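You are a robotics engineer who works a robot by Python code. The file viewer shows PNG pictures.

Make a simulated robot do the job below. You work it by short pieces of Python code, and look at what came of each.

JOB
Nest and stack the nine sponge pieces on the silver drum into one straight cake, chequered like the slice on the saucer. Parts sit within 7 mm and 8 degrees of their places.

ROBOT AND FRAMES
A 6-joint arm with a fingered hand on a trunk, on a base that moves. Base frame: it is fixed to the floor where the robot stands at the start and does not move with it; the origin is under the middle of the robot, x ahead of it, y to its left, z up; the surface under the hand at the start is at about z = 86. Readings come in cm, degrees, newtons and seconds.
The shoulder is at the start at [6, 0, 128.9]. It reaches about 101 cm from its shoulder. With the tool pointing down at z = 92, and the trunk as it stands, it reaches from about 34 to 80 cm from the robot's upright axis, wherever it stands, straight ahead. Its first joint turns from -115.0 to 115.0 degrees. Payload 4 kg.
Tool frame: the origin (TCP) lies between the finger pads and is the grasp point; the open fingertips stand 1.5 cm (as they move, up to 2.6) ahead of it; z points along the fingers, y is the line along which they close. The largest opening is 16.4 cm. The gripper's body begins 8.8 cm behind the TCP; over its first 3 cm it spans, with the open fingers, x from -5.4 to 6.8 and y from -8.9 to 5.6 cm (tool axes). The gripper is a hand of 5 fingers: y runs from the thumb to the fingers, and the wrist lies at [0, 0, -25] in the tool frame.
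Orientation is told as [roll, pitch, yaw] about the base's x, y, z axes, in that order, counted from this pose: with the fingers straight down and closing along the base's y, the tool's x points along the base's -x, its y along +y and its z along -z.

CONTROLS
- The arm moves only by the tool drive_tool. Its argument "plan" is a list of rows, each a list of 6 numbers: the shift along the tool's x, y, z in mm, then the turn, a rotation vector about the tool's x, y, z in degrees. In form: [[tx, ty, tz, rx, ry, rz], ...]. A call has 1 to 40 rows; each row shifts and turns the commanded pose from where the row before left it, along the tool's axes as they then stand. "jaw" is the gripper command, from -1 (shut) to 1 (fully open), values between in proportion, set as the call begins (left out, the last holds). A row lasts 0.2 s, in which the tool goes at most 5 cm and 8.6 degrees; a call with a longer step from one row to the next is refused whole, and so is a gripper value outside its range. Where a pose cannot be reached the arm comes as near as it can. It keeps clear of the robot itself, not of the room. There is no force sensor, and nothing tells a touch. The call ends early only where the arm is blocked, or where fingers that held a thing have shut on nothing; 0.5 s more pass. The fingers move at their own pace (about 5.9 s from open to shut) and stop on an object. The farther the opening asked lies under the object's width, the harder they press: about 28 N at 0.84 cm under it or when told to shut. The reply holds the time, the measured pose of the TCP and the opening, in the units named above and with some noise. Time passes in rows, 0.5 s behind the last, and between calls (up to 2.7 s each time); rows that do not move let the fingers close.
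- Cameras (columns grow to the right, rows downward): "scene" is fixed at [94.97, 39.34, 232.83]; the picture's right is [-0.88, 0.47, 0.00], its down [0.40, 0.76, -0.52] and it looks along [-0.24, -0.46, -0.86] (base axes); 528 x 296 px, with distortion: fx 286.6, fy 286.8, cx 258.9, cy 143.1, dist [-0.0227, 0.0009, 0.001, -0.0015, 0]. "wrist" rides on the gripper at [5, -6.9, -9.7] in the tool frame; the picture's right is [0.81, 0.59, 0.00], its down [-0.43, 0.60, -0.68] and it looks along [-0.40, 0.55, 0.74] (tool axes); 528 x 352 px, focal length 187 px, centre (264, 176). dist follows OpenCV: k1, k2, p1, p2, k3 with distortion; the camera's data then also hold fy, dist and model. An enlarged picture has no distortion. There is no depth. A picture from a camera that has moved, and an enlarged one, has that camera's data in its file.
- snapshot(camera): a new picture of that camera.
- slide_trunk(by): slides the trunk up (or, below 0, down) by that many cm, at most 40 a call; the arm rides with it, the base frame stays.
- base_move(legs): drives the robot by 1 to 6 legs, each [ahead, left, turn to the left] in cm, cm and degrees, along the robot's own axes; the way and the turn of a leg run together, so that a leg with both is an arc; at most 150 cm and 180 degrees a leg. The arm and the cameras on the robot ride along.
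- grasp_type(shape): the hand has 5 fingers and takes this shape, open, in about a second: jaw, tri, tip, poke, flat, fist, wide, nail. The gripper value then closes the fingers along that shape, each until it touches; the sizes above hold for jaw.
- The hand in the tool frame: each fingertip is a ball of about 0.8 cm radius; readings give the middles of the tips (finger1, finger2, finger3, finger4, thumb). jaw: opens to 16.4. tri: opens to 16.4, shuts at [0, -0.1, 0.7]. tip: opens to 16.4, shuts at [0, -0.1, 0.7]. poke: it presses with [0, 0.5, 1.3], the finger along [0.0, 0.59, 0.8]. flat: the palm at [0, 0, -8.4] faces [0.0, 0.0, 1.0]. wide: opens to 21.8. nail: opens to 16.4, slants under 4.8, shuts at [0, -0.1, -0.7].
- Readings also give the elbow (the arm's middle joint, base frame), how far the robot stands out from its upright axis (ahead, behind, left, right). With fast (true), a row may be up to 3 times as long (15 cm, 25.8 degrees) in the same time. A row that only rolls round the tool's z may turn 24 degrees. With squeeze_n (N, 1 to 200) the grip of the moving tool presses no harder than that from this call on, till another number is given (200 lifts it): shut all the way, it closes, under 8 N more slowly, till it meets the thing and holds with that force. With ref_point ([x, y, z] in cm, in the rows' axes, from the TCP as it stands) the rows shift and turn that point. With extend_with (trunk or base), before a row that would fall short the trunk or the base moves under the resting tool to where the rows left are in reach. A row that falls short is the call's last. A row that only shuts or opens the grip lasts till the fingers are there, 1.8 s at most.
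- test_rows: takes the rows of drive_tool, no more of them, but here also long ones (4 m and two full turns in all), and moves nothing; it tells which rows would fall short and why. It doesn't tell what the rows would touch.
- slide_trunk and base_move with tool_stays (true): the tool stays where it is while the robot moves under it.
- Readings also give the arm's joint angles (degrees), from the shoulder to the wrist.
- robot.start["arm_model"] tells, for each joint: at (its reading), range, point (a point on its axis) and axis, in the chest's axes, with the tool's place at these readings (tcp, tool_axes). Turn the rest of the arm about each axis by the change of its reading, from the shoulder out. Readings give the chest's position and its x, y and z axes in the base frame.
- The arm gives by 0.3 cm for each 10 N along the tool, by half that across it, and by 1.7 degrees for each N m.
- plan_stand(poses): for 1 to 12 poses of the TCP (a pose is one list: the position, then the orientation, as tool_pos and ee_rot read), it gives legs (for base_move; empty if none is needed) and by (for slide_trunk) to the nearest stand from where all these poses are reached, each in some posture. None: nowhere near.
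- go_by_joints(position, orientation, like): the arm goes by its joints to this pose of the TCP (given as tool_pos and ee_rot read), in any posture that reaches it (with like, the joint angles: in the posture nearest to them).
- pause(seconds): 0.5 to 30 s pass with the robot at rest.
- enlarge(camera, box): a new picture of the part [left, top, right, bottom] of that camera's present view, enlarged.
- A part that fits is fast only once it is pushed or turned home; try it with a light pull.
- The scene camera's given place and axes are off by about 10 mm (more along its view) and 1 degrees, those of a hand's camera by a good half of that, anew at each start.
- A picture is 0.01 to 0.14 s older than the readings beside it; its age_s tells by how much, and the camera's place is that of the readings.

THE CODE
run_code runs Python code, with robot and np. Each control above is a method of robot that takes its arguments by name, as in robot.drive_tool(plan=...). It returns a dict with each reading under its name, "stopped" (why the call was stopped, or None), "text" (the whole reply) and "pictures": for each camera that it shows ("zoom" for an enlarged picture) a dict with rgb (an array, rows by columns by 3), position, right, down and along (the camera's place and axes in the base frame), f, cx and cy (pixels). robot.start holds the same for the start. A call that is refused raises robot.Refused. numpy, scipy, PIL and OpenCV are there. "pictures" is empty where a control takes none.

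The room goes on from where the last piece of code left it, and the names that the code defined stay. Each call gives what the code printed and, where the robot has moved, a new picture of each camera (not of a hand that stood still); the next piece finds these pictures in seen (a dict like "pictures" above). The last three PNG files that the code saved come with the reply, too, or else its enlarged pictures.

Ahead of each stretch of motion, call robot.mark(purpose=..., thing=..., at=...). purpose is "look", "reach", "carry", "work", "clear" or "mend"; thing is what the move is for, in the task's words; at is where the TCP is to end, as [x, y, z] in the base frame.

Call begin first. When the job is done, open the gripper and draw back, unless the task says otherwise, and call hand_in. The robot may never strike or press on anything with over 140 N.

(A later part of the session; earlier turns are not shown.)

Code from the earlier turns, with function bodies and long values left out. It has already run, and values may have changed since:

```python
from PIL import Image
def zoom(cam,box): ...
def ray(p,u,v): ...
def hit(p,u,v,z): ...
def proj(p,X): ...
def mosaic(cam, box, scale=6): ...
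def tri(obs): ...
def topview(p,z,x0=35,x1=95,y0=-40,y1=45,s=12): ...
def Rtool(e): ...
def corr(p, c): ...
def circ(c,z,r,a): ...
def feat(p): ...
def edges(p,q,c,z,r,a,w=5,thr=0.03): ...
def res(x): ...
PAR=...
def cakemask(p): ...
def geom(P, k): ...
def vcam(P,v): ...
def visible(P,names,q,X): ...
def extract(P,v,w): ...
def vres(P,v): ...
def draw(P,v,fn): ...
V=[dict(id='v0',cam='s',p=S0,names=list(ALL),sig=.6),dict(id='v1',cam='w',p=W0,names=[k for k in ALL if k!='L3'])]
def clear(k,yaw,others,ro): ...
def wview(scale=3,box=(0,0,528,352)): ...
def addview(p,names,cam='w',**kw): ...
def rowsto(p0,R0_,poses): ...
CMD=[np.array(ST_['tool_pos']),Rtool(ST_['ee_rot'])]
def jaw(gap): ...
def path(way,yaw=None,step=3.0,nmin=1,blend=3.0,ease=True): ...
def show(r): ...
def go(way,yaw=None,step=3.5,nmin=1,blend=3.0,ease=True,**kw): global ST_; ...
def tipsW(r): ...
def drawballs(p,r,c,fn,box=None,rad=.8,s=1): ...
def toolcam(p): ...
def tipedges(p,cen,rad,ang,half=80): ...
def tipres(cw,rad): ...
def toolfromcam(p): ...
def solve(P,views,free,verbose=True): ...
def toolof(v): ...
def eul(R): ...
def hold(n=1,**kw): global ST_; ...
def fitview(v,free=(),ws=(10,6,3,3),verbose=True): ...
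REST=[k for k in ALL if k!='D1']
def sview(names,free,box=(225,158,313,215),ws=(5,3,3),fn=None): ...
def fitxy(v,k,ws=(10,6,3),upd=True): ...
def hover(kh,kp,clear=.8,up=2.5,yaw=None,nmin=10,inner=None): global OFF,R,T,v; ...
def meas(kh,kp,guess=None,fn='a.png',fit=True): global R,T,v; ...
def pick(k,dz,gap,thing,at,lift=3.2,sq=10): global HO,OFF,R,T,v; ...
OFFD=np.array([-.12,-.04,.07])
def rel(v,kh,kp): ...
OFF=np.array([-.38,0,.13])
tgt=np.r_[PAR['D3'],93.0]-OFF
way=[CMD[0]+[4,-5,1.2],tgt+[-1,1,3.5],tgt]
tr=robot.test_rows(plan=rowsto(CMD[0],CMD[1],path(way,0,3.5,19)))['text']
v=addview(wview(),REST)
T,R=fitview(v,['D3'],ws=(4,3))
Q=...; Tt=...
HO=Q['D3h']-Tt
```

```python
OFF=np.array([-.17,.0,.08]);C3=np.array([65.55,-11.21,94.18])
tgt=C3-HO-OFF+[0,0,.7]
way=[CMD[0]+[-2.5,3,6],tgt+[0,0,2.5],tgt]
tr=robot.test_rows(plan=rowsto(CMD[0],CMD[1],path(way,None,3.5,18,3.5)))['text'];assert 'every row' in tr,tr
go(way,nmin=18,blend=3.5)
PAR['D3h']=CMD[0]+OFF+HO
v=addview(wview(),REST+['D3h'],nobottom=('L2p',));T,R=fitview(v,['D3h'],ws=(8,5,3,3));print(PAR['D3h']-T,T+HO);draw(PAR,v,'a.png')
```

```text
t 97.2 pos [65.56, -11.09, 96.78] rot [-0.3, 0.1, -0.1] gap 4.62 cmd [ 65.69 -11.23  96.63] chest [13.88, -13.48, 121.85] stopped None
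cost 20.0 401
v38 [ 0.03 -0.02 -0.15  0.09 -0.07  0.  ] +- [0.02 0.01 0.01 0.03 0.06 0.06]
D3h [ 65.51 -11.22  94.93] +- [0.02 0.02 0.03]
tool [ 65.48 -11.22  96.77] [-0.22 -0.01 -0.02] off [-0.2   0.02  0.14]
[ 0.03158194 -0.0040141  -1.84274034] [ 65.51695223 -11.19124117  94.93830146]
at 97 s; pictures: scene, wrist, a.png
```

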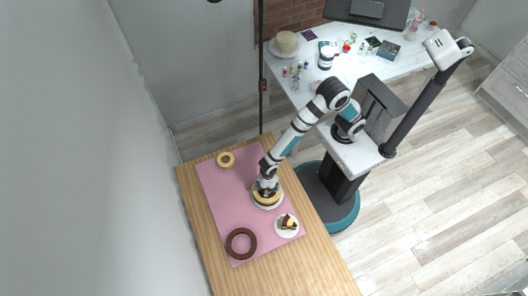

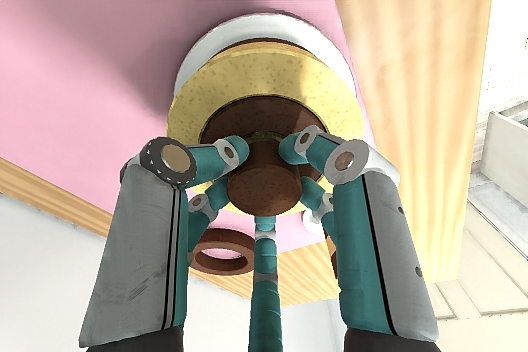

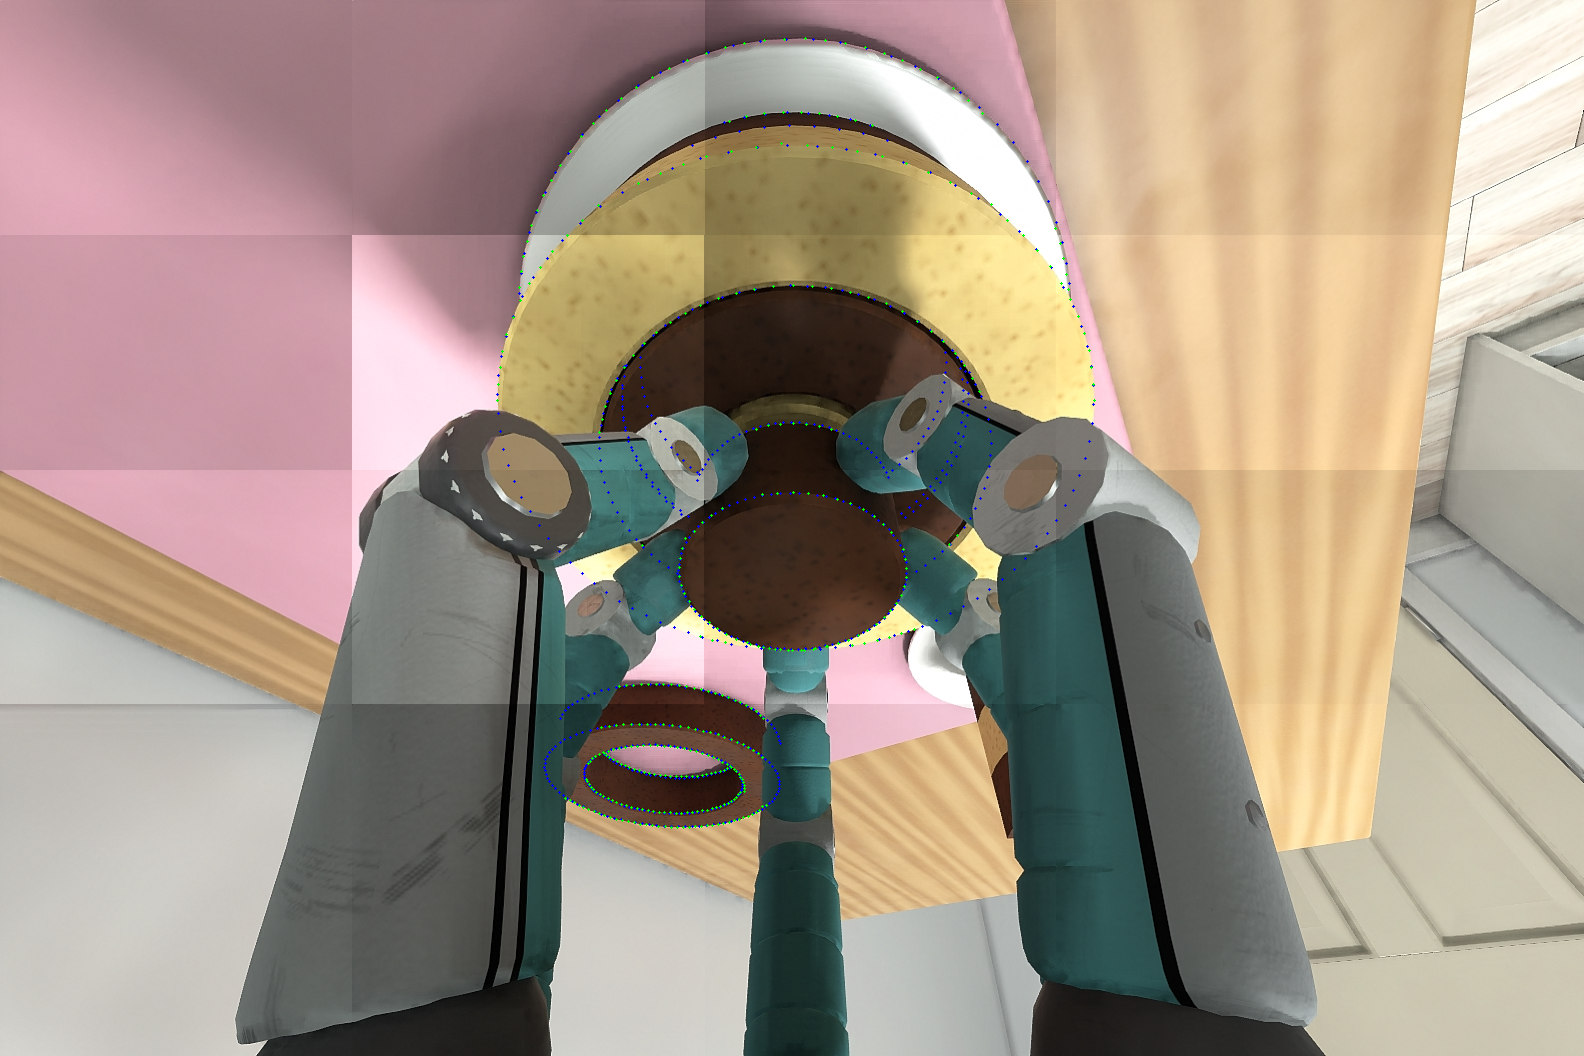

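```python
go([CMD[0]+C3-PAR['D3h']+[.02,0,0]],nmin=4)
robot.mark(purpose='clear',thing='dark sponge disc',at=[65.55,-11.2,101])
hold(1,jaw=jaw(6.4))
PAR['D3p']=C3.copy()
v=addview(wview(),REST+['D3p'],nobottom=('L2p',));T,R=fitview(v,['D3p'],ws=(8,5,3,3));draw(PAR,v,'b.png')
robot.mark(purpose='reach',thing='yellow middle sponge ring for the top layer',at=[76.7,-39.15,89.25])
OFF=np.array([-.33,.06,.13])
tgt=np.r_[PAR['M3'],93.2]-OFF
go([CMD[0]+[0,0,6.5],tgt+[0,0,6],tgt],nmin=14,jaw=jaw(11.4))
v=addview(wview(),REST,nobottom=('L2p',));T,R=fitview(v,['M3'],ws=(14,8,5,3));draw(PAR,v,'a.png')
Q=sview(['L3p','L2p','D3p','drum'],['L2p','D3p','drum'],fn='c.png')
```

```text
t 98.3 pos [65.75, -11.14, 96.1] rot [-0.3, 0.1, -0.1] gap 4.62 cmd [ 65.74 -11.22  95.88] chest [13.87, -13.48, 121.86] stopped None
t 99.7 pos [65.75, -11.14, 96.06] rot [-0.3, 0.1, -0.1] gap 6.46 cmd [ 65.74 -11.22  95.88] chest [13.88, -13.48, 121.85] stopped None
[[3.78, -1.37, 0.66], [2.42, 3.11, 0.74], [-2.24, 3.15, 0.61], [-3.85, -1.21, 0.61], [-0.04, -3.96, 0.64]]
cost 23.2 443
v39 [ 0.2   0.   -0.13  0.09  0.03 -0.02] +- [0.02 0.01 0.01 0.03 0.05 0.06]
D3p [ 65.59 -11.22  94.16] +- [0.02 0.02 0.03]
tool [ 65.55 -11.24  95.96] [-0.25 -0.03 -0.04] off [-0.19 -0.02  0.08]
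t 104.4 pos [76.97, -39.21, 93.0] rot [-0.2, 0.1, -0.1] gap 11.23 cmd [ 77.06 -39.18  93.07] chest [13.84, -13.73, 121.74] stopped None
cost 30.3 393
v40 [ 0.04  0.04 -0.13 -0.01 -0.   -0.3 ] +- [0.07 0.03 0.03 0.03 0.07 0.06]
M3 [ 76.86 -39.17] +- [0.06 0.04]
tool [ 76.92 -39.11  93.11] [-0.21 -0.26  0.14] off [-0.14  0.07  0.04]
scene: {'L2p': [65.42, -11.29, 91.37], 'D3p': [65.52, -11.31, 94.16], 'drum': [65.6, -11.17, 88.42, 8.84]}
at 104 s; pictures: scene, wrist, b.png, a.png, c.png
```

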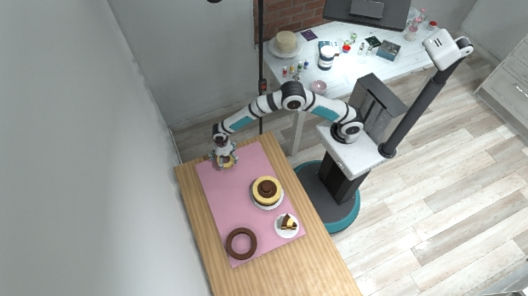

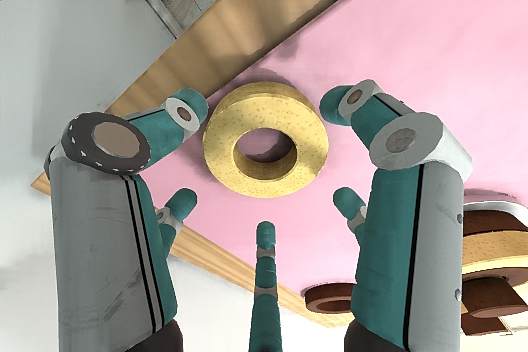

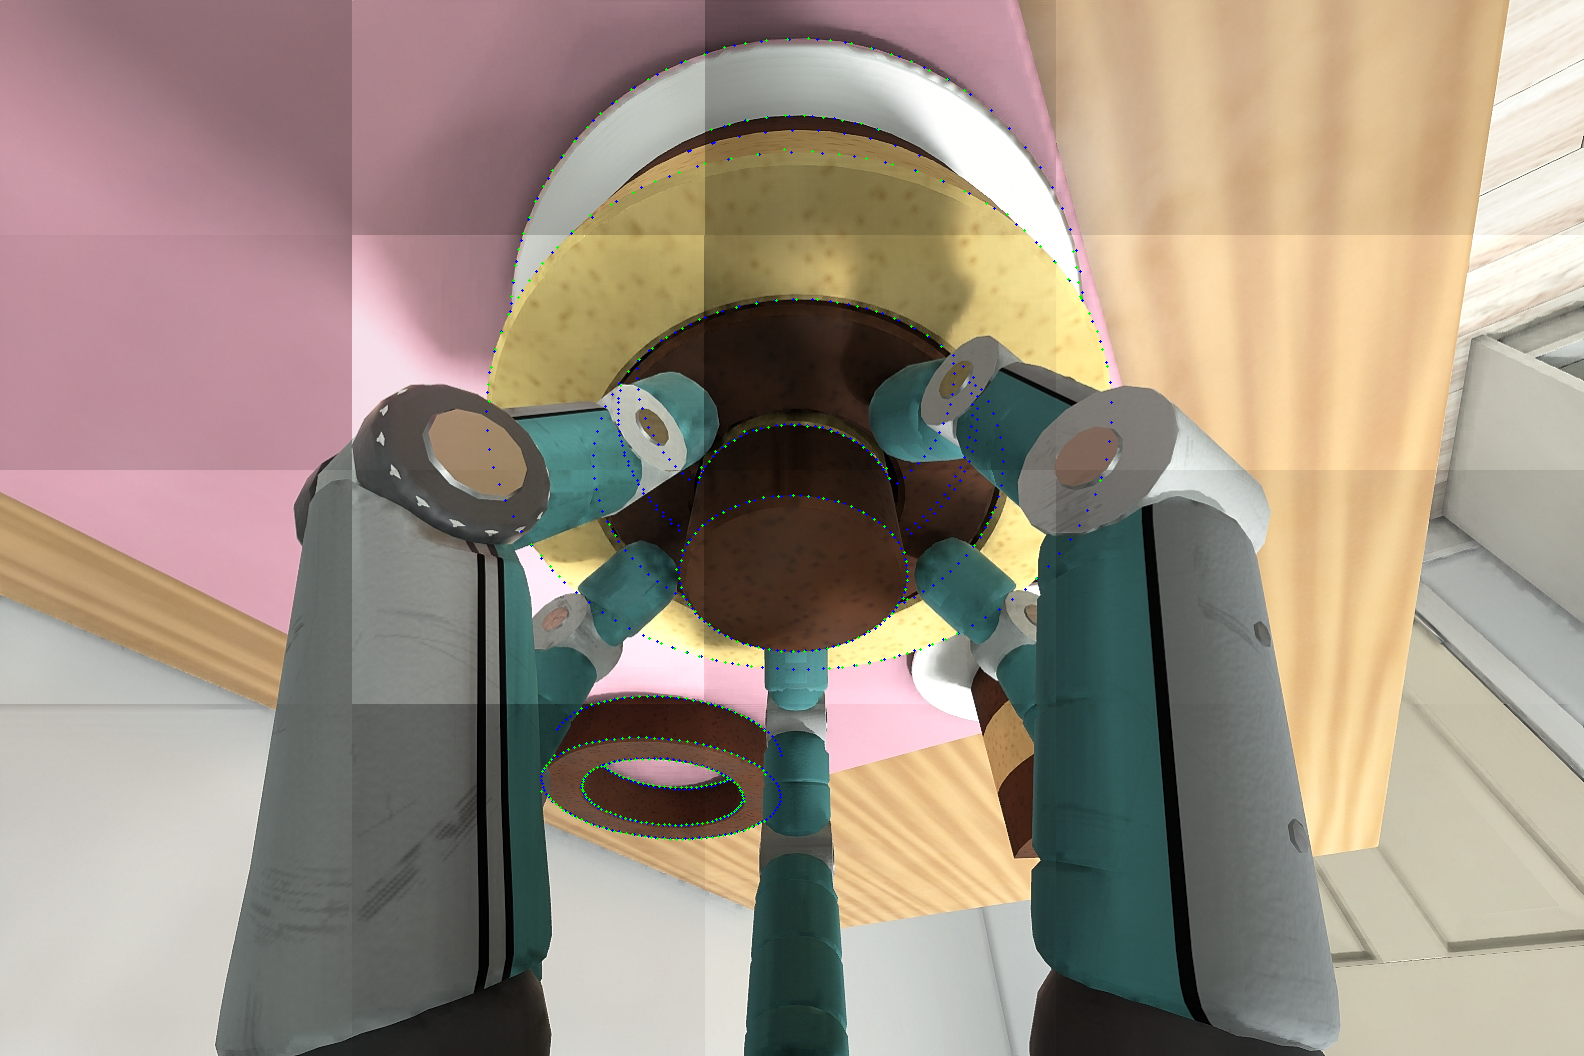

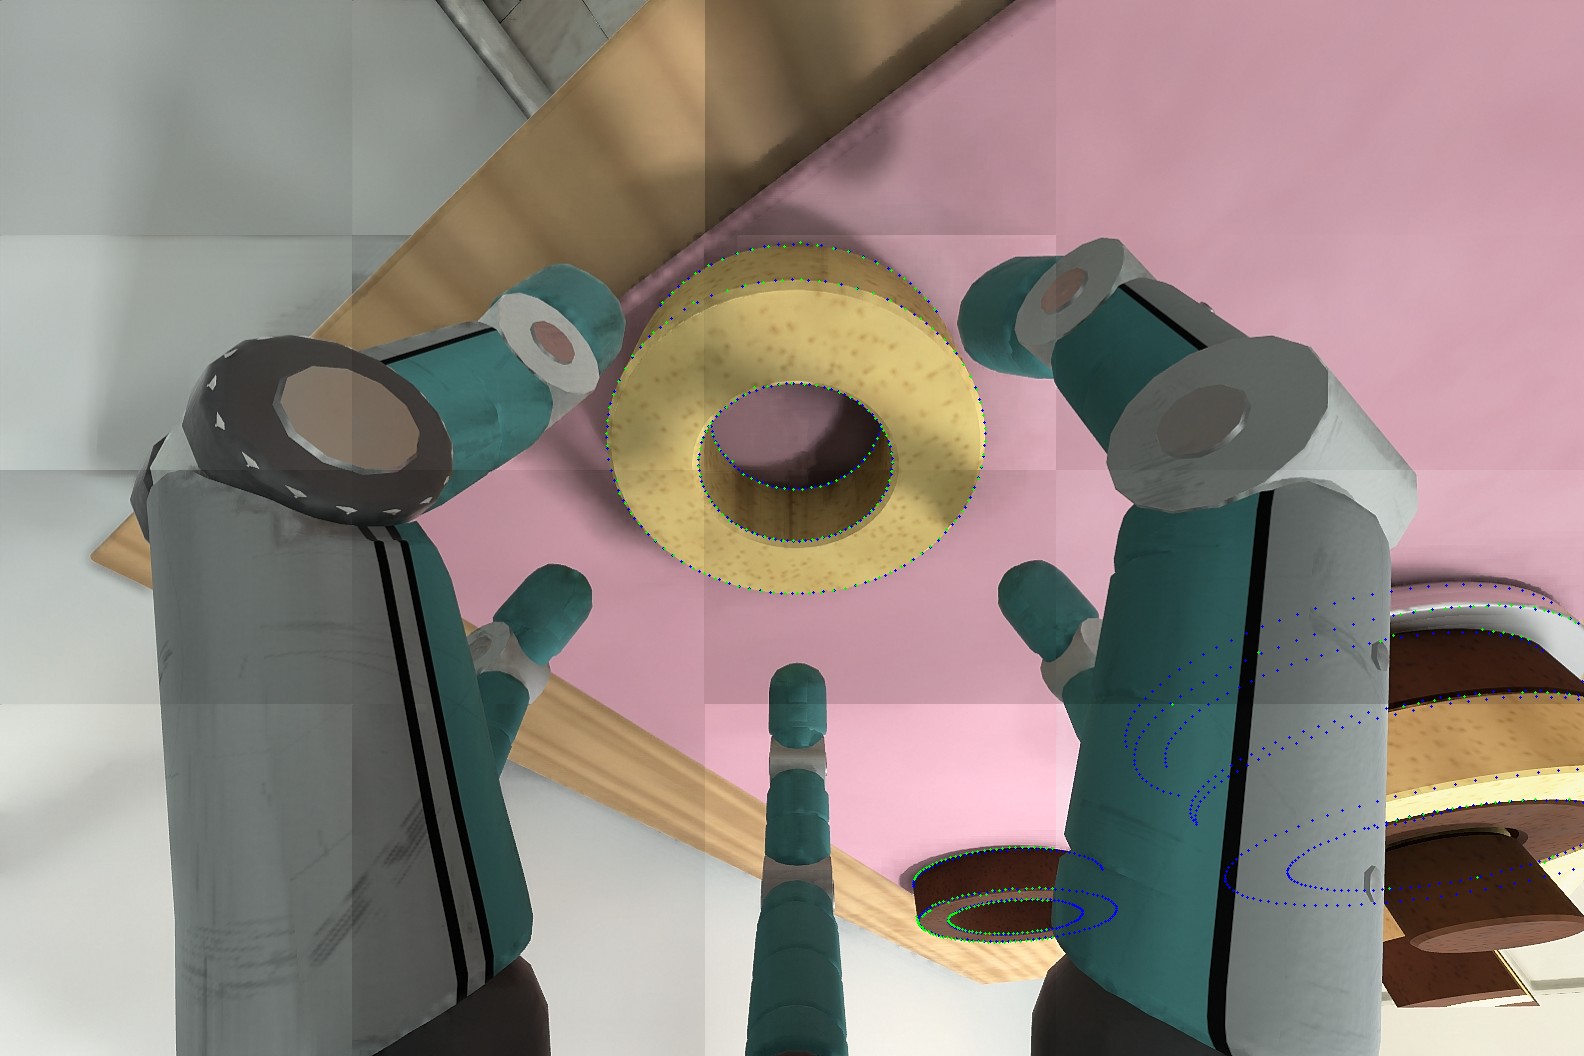

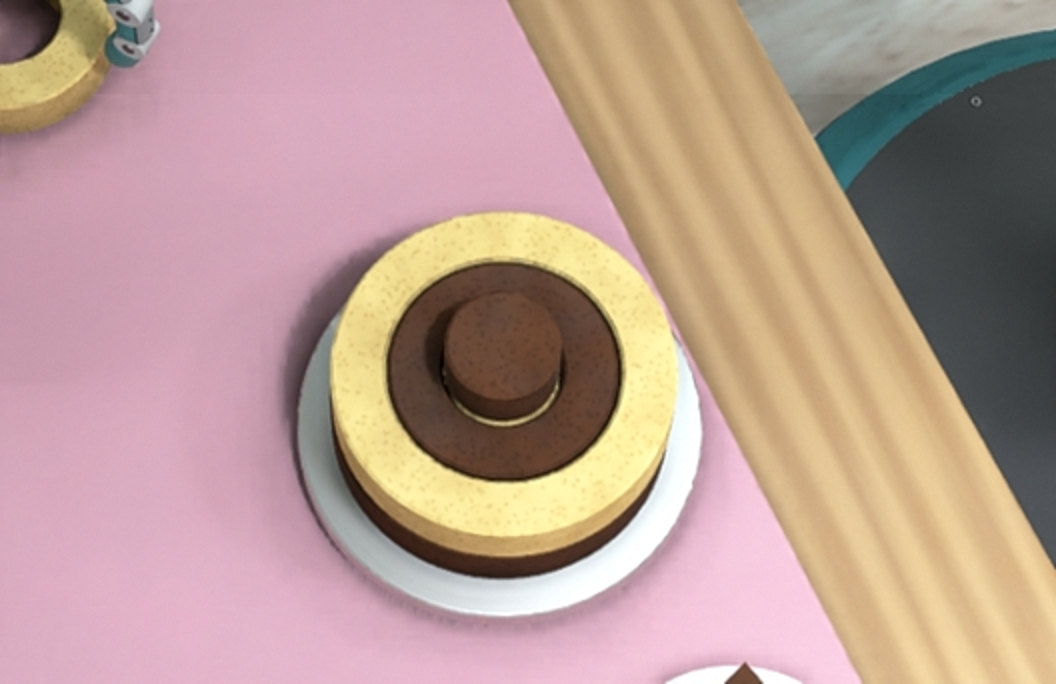

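```python
pick('M3',1.87,(8.8,10),'yellow middle sponge ring, round the top dark disc',[65.55,-11.25,96.05],lift=0)
assert np.abs(HO[:2]).max()<.3 and -2.2<HO[2]<-1.5
def hover2(kh,kp,first,clear=.9,up=2.2,nmin=17,inner=None):
    global OFF,T,R,v
    OFF=OFFD.copy()
    tgt=PAR[kp]-HO-OFF+[0,0,2.5+clear]
    way=[np.r_[CMD[0][:2]+first,tgt[2]+up-1],tgt+[0,0,up],tgt]
    tr=robot.test_rows(plan=rowsto(CMD[0],CMD[1],path(way,None,3.5,nmin,4.5)))['text'];assert 'every row' in tr,tr
    go(way,blend=4.5,nmin=nmin)
    PAR[kh]=CMD[0]+OFF+HO
    v=addview(wview(),REST+[kh],nobottom=('L2p',));T,R=fitview(v,[kh],verbose=False);print('held',(PAR[kh]-T).round(2),PAR[kh].round(2))
    v['names'].append(kp);v['nobottom']=(kp,'L2p')
    print('was',PAR[kp].round(2));fitxy(v,kp,ws=(6,4,3),upd=False);extract(PAR,v,3);draw(PAR,v,'a.png')
OFFD=np.array([-.19,.02,.11])
hover2('M3h','D3p',np.array([-.5,1.5]))
```

```text
t 105.7 pos [76.9, -39.3, 89.27] rot [-0.2, 0.1, -0.1] gap 11.23 cmd [ 76.97 -39.3   89.22] chest [13.86, -13.74, 121.74] stopped None
t 107.2 pos [76.92, -39.3, 89.29] rot [-0.2, 0.1, -0.1] gap 9.31 cmd [ 76.97 -39.3   89.22] chest [13.86, -13.75, 121.74] stopped None
[[5.36, -1.74, 0.72], [3.15, 4.49, 0.64], [-3.24, 4.35, 0.59], [-5.07, -1.65, 0.65], [0.0, -5.41, 0.63]]
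tool [ 76.72 -39.37  89.47] [-0.26 -0.11  0.1 ] off [-0.26 -0.06  0.25]
held [ 0.01  0.1  -1.97] [ 76.73 -39.26  87.5 ]
t 111.7 pos [65.76, -11.45, 99.43] rot [-0.3, 0.1, -0.1] gap 9.27 cmd [ 65.77 -11.34  99.42] chest [14.03, -13.68, 121.82] stopped None
tool [ 65.62 -11.44  99.49] [-0.22 -0.03 -0.07] off [-0.15 -0.1   0.07]
held [-0.01  0.11 -1.97] [ 65.61 -11.34  97.52]
was [ 65.59 -11.22  94.16]
D3p [ 65.57 -11.23  94.16] n 21 med 0.19 sd [0.016 0.013]
at 112 s; pictures: scene, wrist, a.png
```

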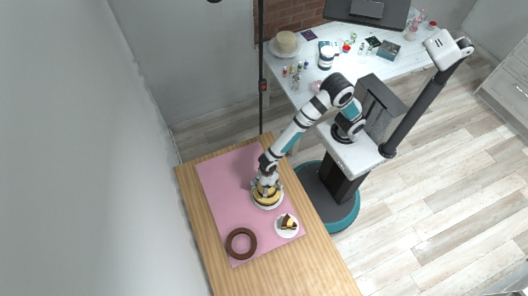

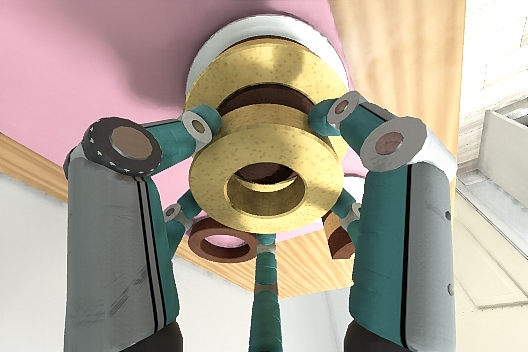

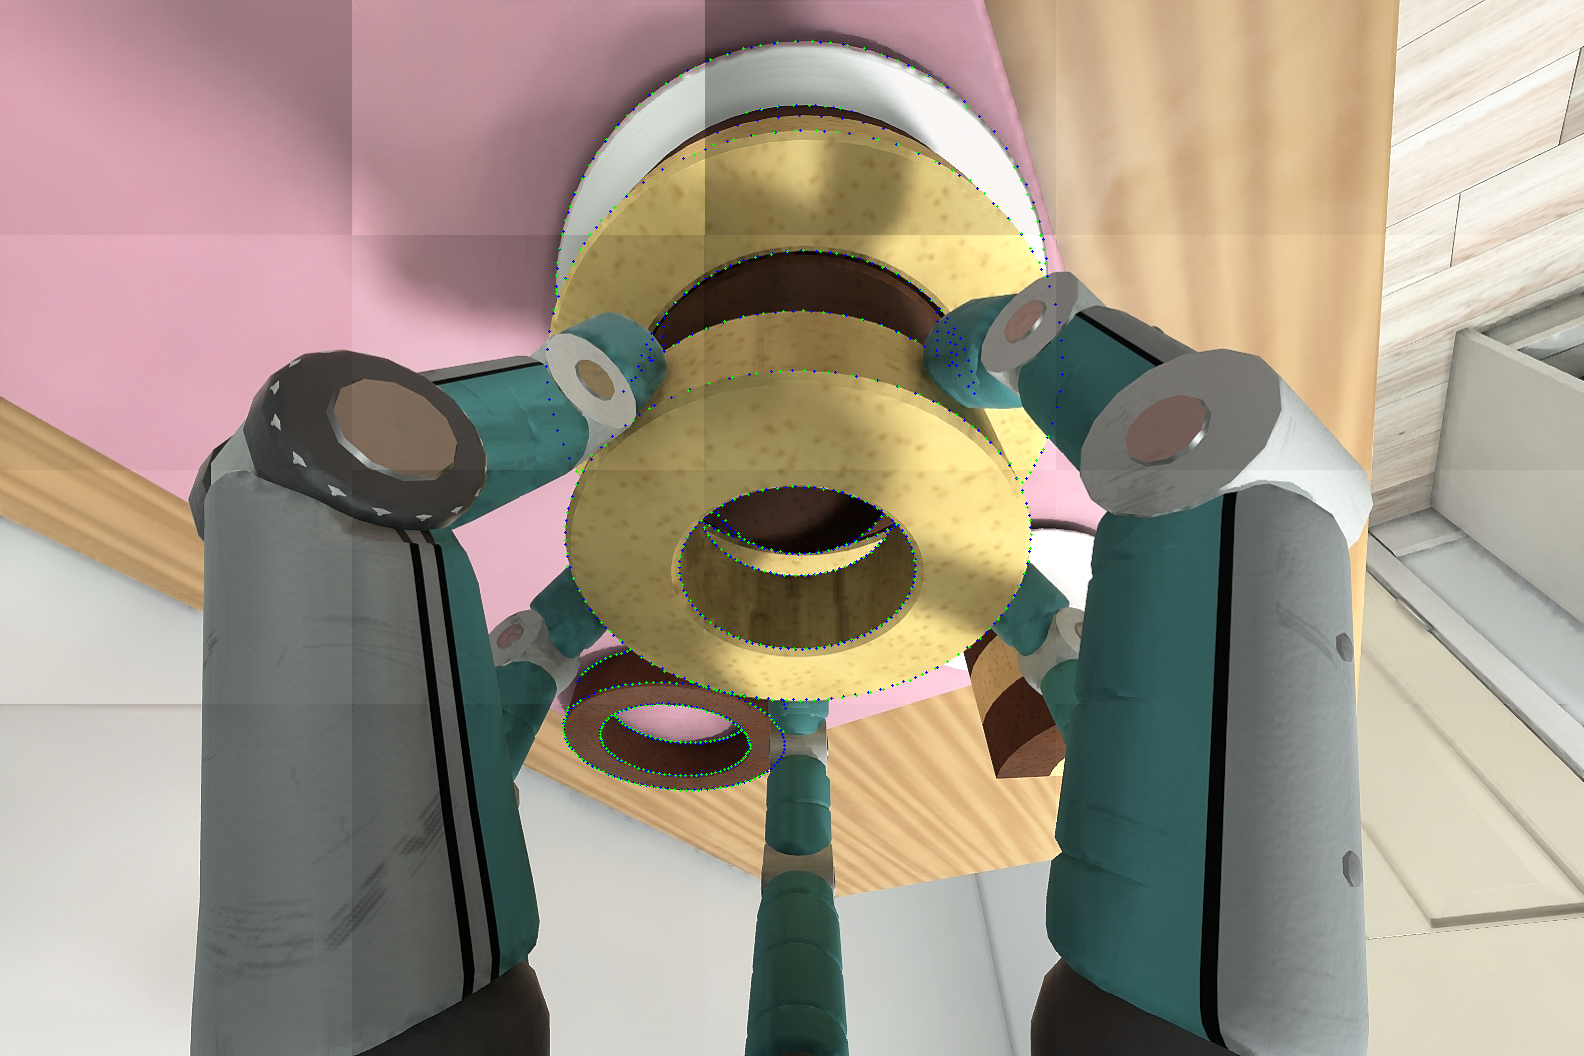

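```python
PAR['D3p']=np.array([65.57,-11.24,94.16]);d=PAR['D3p']-PAR['M3h']
mv=d.copy()
go([CMD[0]+[d[0],d[1],-.35],CMD[0]+mv],nmin=8,blend=.15)
d=meas('M3h','D3p',PAR['M3h']+mv,fit=False)
```

```text
t 113.5 pos [65.64, -11.24, 96.02] rot [-0.3, 0.1, -0.1] gap 9.27 cmd [ 65.73 -11.25  96.06] chest [14.04, -13.67, 121.82] stopped None
tool [ 65.52 -11.31  96.15] [-0.28 -0.03 -0.05] off [-0.21 -0.06  0.1 ]
held [-0.    0.11 -1.97] [ 65.52 -11.19  94.18]
d [ 0.05 -0.05 -0.02]
at 114 s; pictures: scene, wrist, a.png
```

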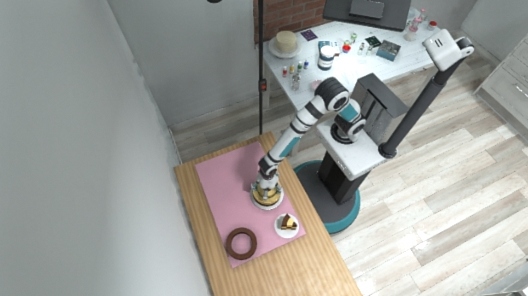

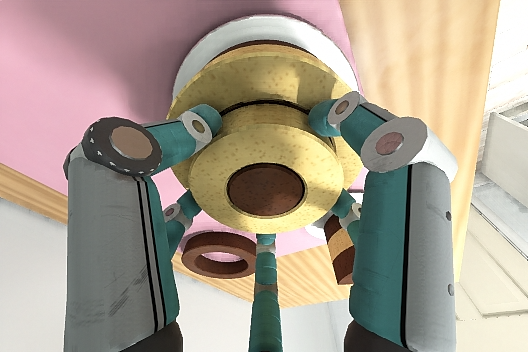

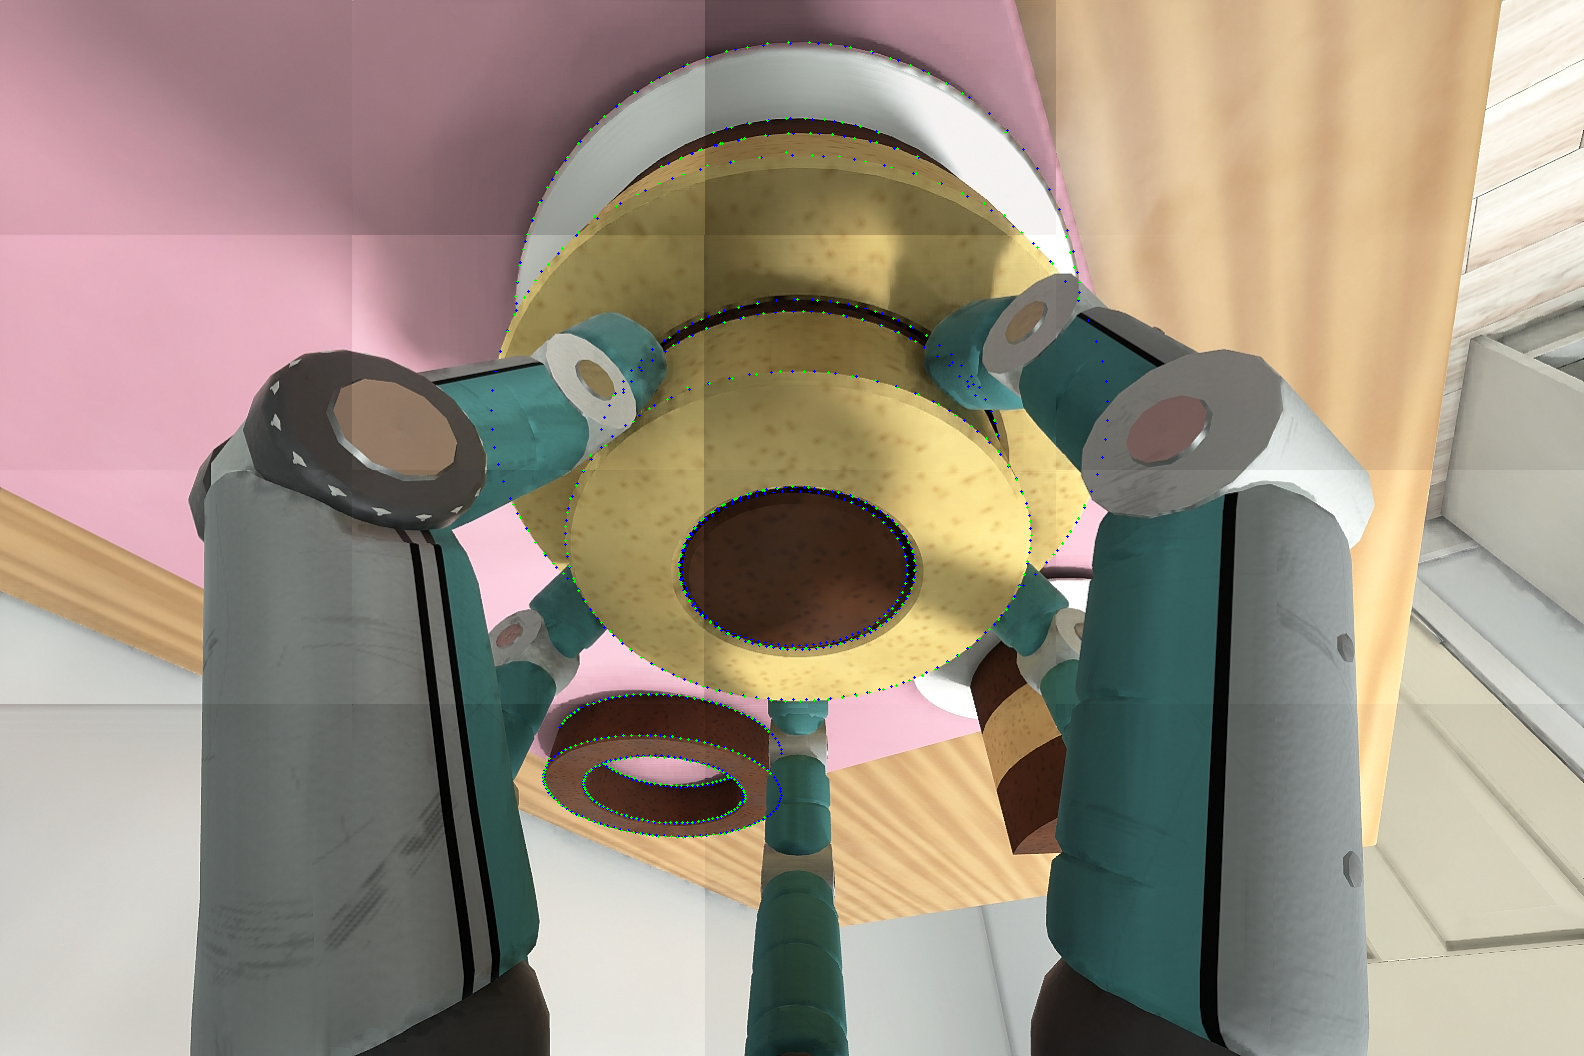

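```python
robot.mark(purpose='clear',thing='yellow middle sponge ring',at=[65.5,-11.3,102])
hold(1,jaw=jaw(11.3))
PAR['M3p']=np.r_[PAR['M3h'][:2],94.16]
v=addview(wview(),REST+['M3p'],nobottom=('L2p',));T,R=fitview(v,['M3p'],ws=(8,5,3,3))
robot.mark(purpose='reach',thing='large dark sponge ring for the top layer',at=[88.5,5.85,89.4])
OFF=np.array([-.33,-.03,.07])
tgt=np.r_[PAR['L1'],93.2]-OFF
way=[CMD[0]+[0,0,7],tgt+[-.5,-.4,7],tgt]
tr=robot.test_rows(plan=rowsto(CMD[0],CMD[1],path(way,None,3.5,14)))['text'];assert 'every row' in tr,tr
go(way,nmin=14,jaw=1)
v=addview(wview(),['L1']);T,R=fitview(v,[],ws=(14,8,5,3));draw(PAR,v,'a.png');print(PAR['L1'])
Q=sview(['L3p','L2p','M3p','drum'],['L2p','M3p','drum'],fn='c.png')
```

```text
t 114.9 pos [65.63, -11.24, 96.06] rot [-0.3, 0.1, -0.1] gap 11.15 cmd [ 65.73 -11.25  96.06] chest [14.03, -13.67, 121.82] stopped None
[[6.11, -2.05, 0.66], [3.76, 5.24, 0.65], [-3.71, 5.25, 0.7], [-6.05, -2.04, 0.62], [0.06, -6.37, 0.59]]
cost 25.3 528
v44 [ 0.03 -0.02 -0.07  0.04 -0.06  0.09] +- [0.02 0.01 0.01 0.03 0.05 0.05]
M3p [ 65.52 -11.2   94.17] +- [0.01 0.01 0.02]
tool [ 65.52 -11.32  96.19] [-0.27 -0.04 -0.06] off [-0.21 -0.07  0.13]
t 118.9 pos [88.74, 5.75, 92.93] rot [-0.3, 0.1, -0.1] gap 16.33 cmd [88.88  5.91 93.13] chest [13.95, -13.4, 121.81] stopped None
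cost 10.9 256
v45 [ 0.22 -0.13 -0.28  0.07  0.08 -0.01] +- [0.03 0.02 0.01 0.08 0.1  0.11]
tool [88.41  5.57 93.09] [-0.26 -0.    0.15] off [-0.47 -0.34 -0.04]
[88.54611676  5.87854377]
scene: {'L2p': [65.43, -11.3, 91.37], 'M3p': [65.51, -11.29, 94.17], 'drum': [65.61, -11.17, 88.42, 8.84]}
at 119 s; pictures: scene, wrist, a.png, c.png
```

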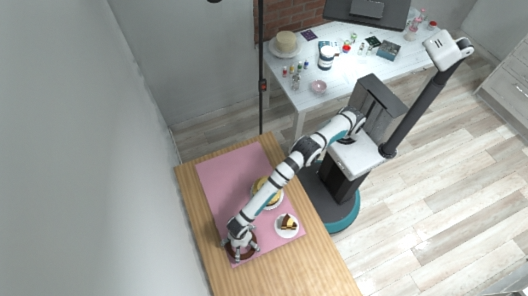

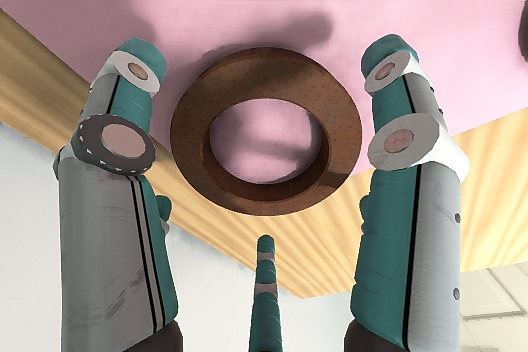

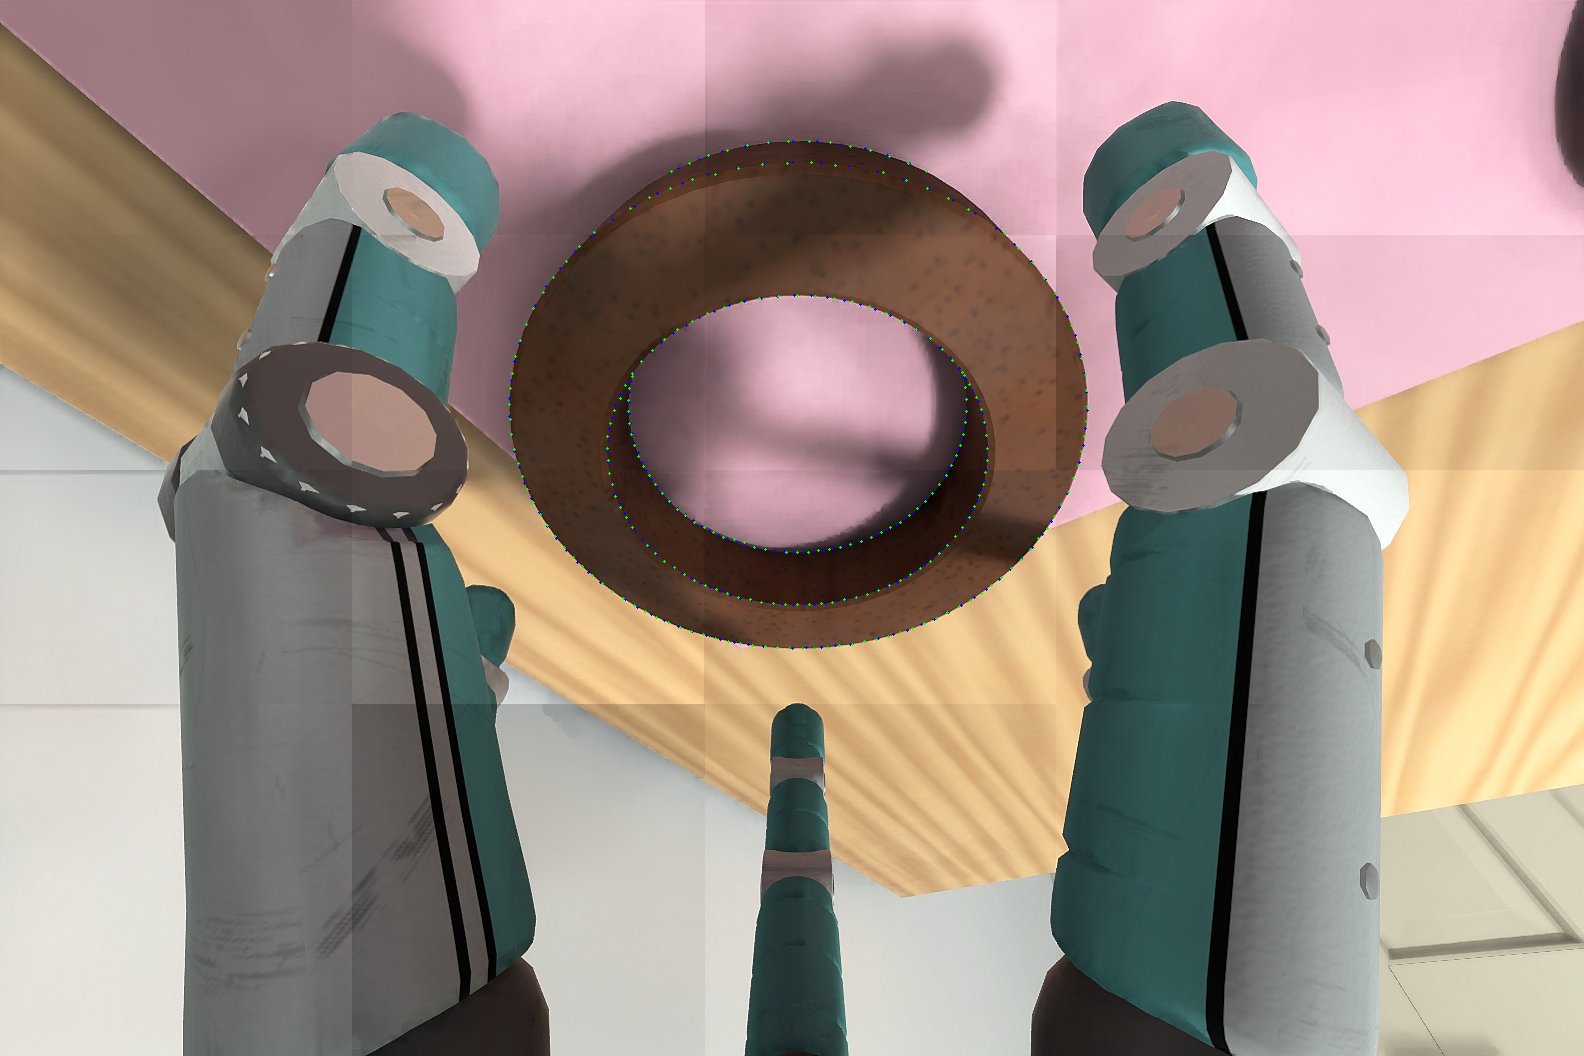

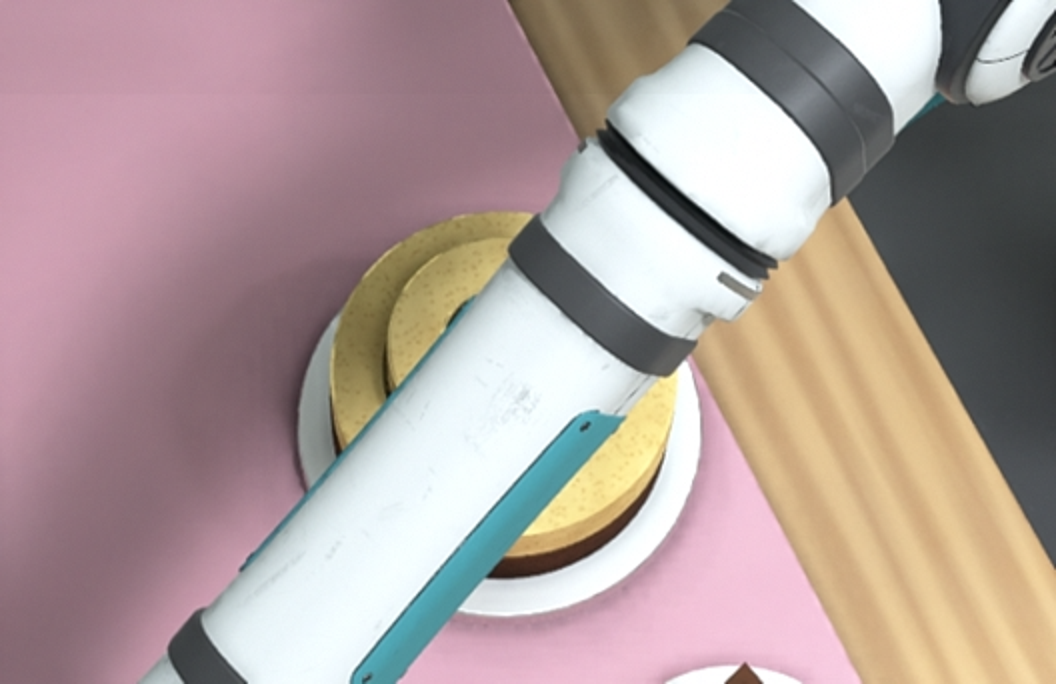

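```python
pick('L1',1.95,(13.8,15),'large dark sponge ring, round the top yellow ring',[65.5,-11.3,96.2],lift=0)
assert np.abs(HO[:2]).max()<.3 and -2.4<HO[2]<-1.5
OFFD=np.array([-.16,0,.05])
hover2('L1h','M3p',np.array([-1.2,-1.0]),inner=1)
d=rel(v,'L1h','M3p')
```

```text
t 120.4 pos [88.91, 5.99, 89.34] rot [-0.3, 0.1, -0.1] gap 16.33 cmd [88.99  6.16 89.38] chest [13.95, -13.4, 121.81] stopped None
t 121.8 pos [88.93, 6.12, 89.33] rot [-0.3, 0.1, -0.1] gap 14.48 cmd [88.99  6.16 89.38] chest [13.95, -13.4, 121.81] stopped None
[[7.68, -2.45, 0.63], [4.57, 6.49, 0.71], [-4.58, 6.35, 0.68], [-7.48, -2.56, 0.69], [-0.08, -7.98, 0.71]]
tool [88.89  6.02 89.21] [-0.36  0.09  0.01] off [-0.09 -0.13 -0.17]
held [-0.13 -0.14 -1.92] [88.76  5.88 87.29]
t 125.6 pos [65.89, -10.87, 99.46] rot [-0.3, 0.1, -0.1] gap 14.41 cmd [ 65.81 -11.07  99.44] chest [13.9, -13.59, 121.87] stopped None
tool [ 65.69 -11.03  99.29] [-0.37 -0.06  0.06] off [-0.12  0.04 -0.15]
held [-0.01  0.01 -2.03] [ 65.67 -11.02  97.26]
was [ 65.52 -11.2   94.17]
M3p [ 65.4  -11.32  94.17] n 81 med 0.66 sd [0.009 0.011]
free fit [ 65.67 -11.02  97.26] [ 65.52 -11.18  94.01] [-0.15 -0.16 -3.25]
at 126 s; pictures: scene, wrist, a.png
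```

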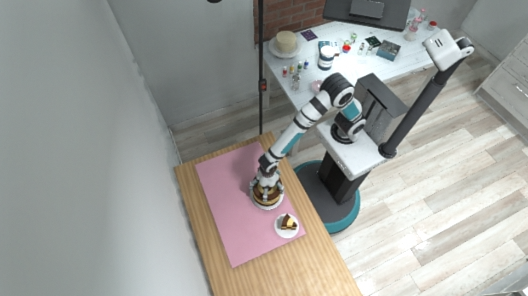

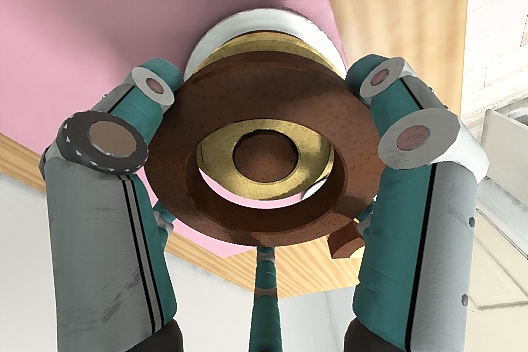

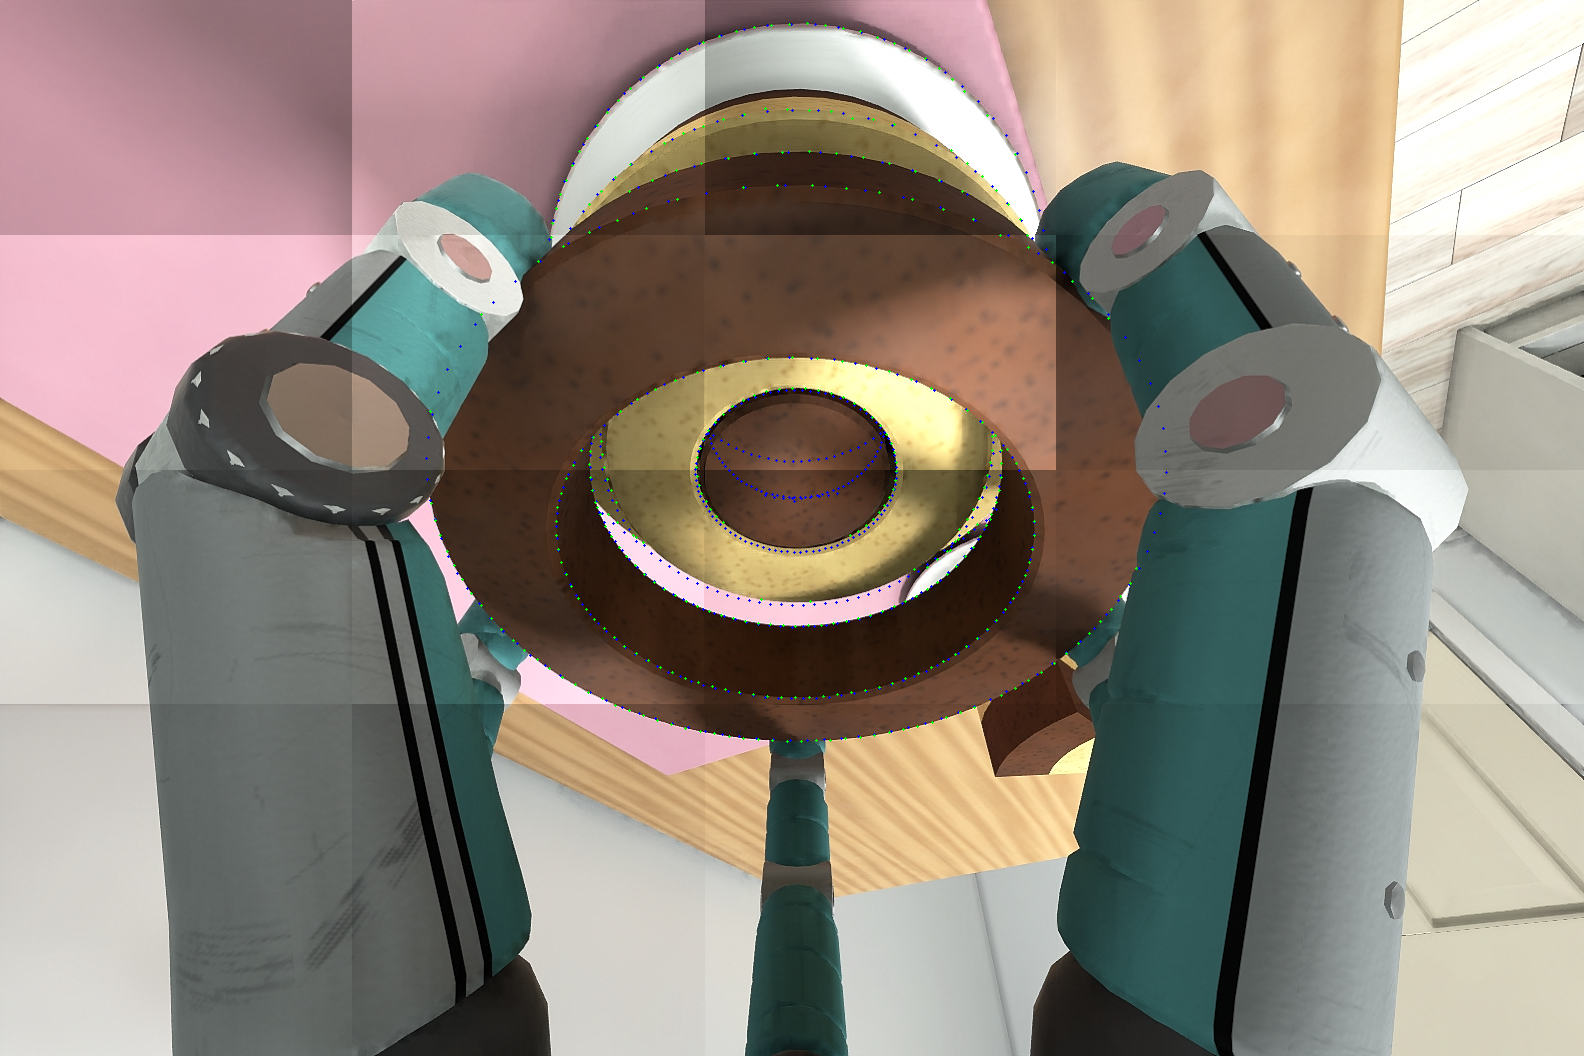

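```python
mv=np.r_[d[:2],-.3]
go([CMD[0]+mv],nmin=2)
PAR['L1h']=PAR['L1h']+mv+[0,0,.15]
v=addview(wview(),REST+['L1h','M3p'],nobottom=('L2p','M3p'));T,R=fitview(v,['L1h'],ws=(8,5,3,3))
d=rel(v,'L1h','M3p');draw(PAR,v,'b.png')
assert np.linalg.norm(d[:2])<.13
mv=d.copy()
go([CMD[0]+[d[0],d[1],-.2],CMD[0]+mv],nmin=8,blend=.1)
PAR['L1h']=PAR['L1h']+mv
v=addview(wview(),REST+['L1h','M3p'],nobottom=('L2p','M3p'));T,R=fitview(v,['L1h'],ws=(6,4,3,3));d=rel(v,'L1h','M3p');draw(PAR,v,'a.png')
```

```text
t 126.4 pos [65.52, -11.22, 99.07] rot [-0.3, 0.1, -0.1] gap 14.41 cmd [ 65.66 -11.22  99.14] chest [13.89, -13.59, 121.87] stopped None
cost 25.2 417
v48 [ 0.07  0.07 -0.24  0.1  -0.01 -0.03] +- [0.03 0.02 0.01 0.05 0.1  0.1 ]
L1h [ 65.46 -11.19  97.17] +- [0.01 0.01 0.01]
tool [ 65.48 -11.19  99.19] [-0.26 -0.11  0.12] off [-0.18  0.03  0.05]
free fit [ 65.46 -11.19  97.17] [ 65.52 -11.19  94.15] [ 0.06  0.   -3.01]
t 128.2 pos [65.73, -11.18, 96.11] rot [-0.3, 0.1, -0.1] gap 14.41 cmd [ 65.72 -11.22  96.12] chest [13.9, -13.59, 121.87] stopped None
cost 22.6 370
v49 [-0.03 -0.06 -0.1   0.15 -0.07 -0.06] +- [0.02 0.01 0.01 0.05 0.09 0.1 ]
L1h [ 65.55 -11.32  94.18] +- [0.01 0.01 0.01]
tool [ 65.56 -11.32  96.2 ] [-0.35 -0.05  0.07] off [-0.16 -0.09  0.07]
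free fit [ 65.55 -11.32  94.18] [ 65.52 -11.2   94.16] [-0.03  0.12 -0.01]
at 128 s; pictures: scene, wrist, b.png, a.png
```

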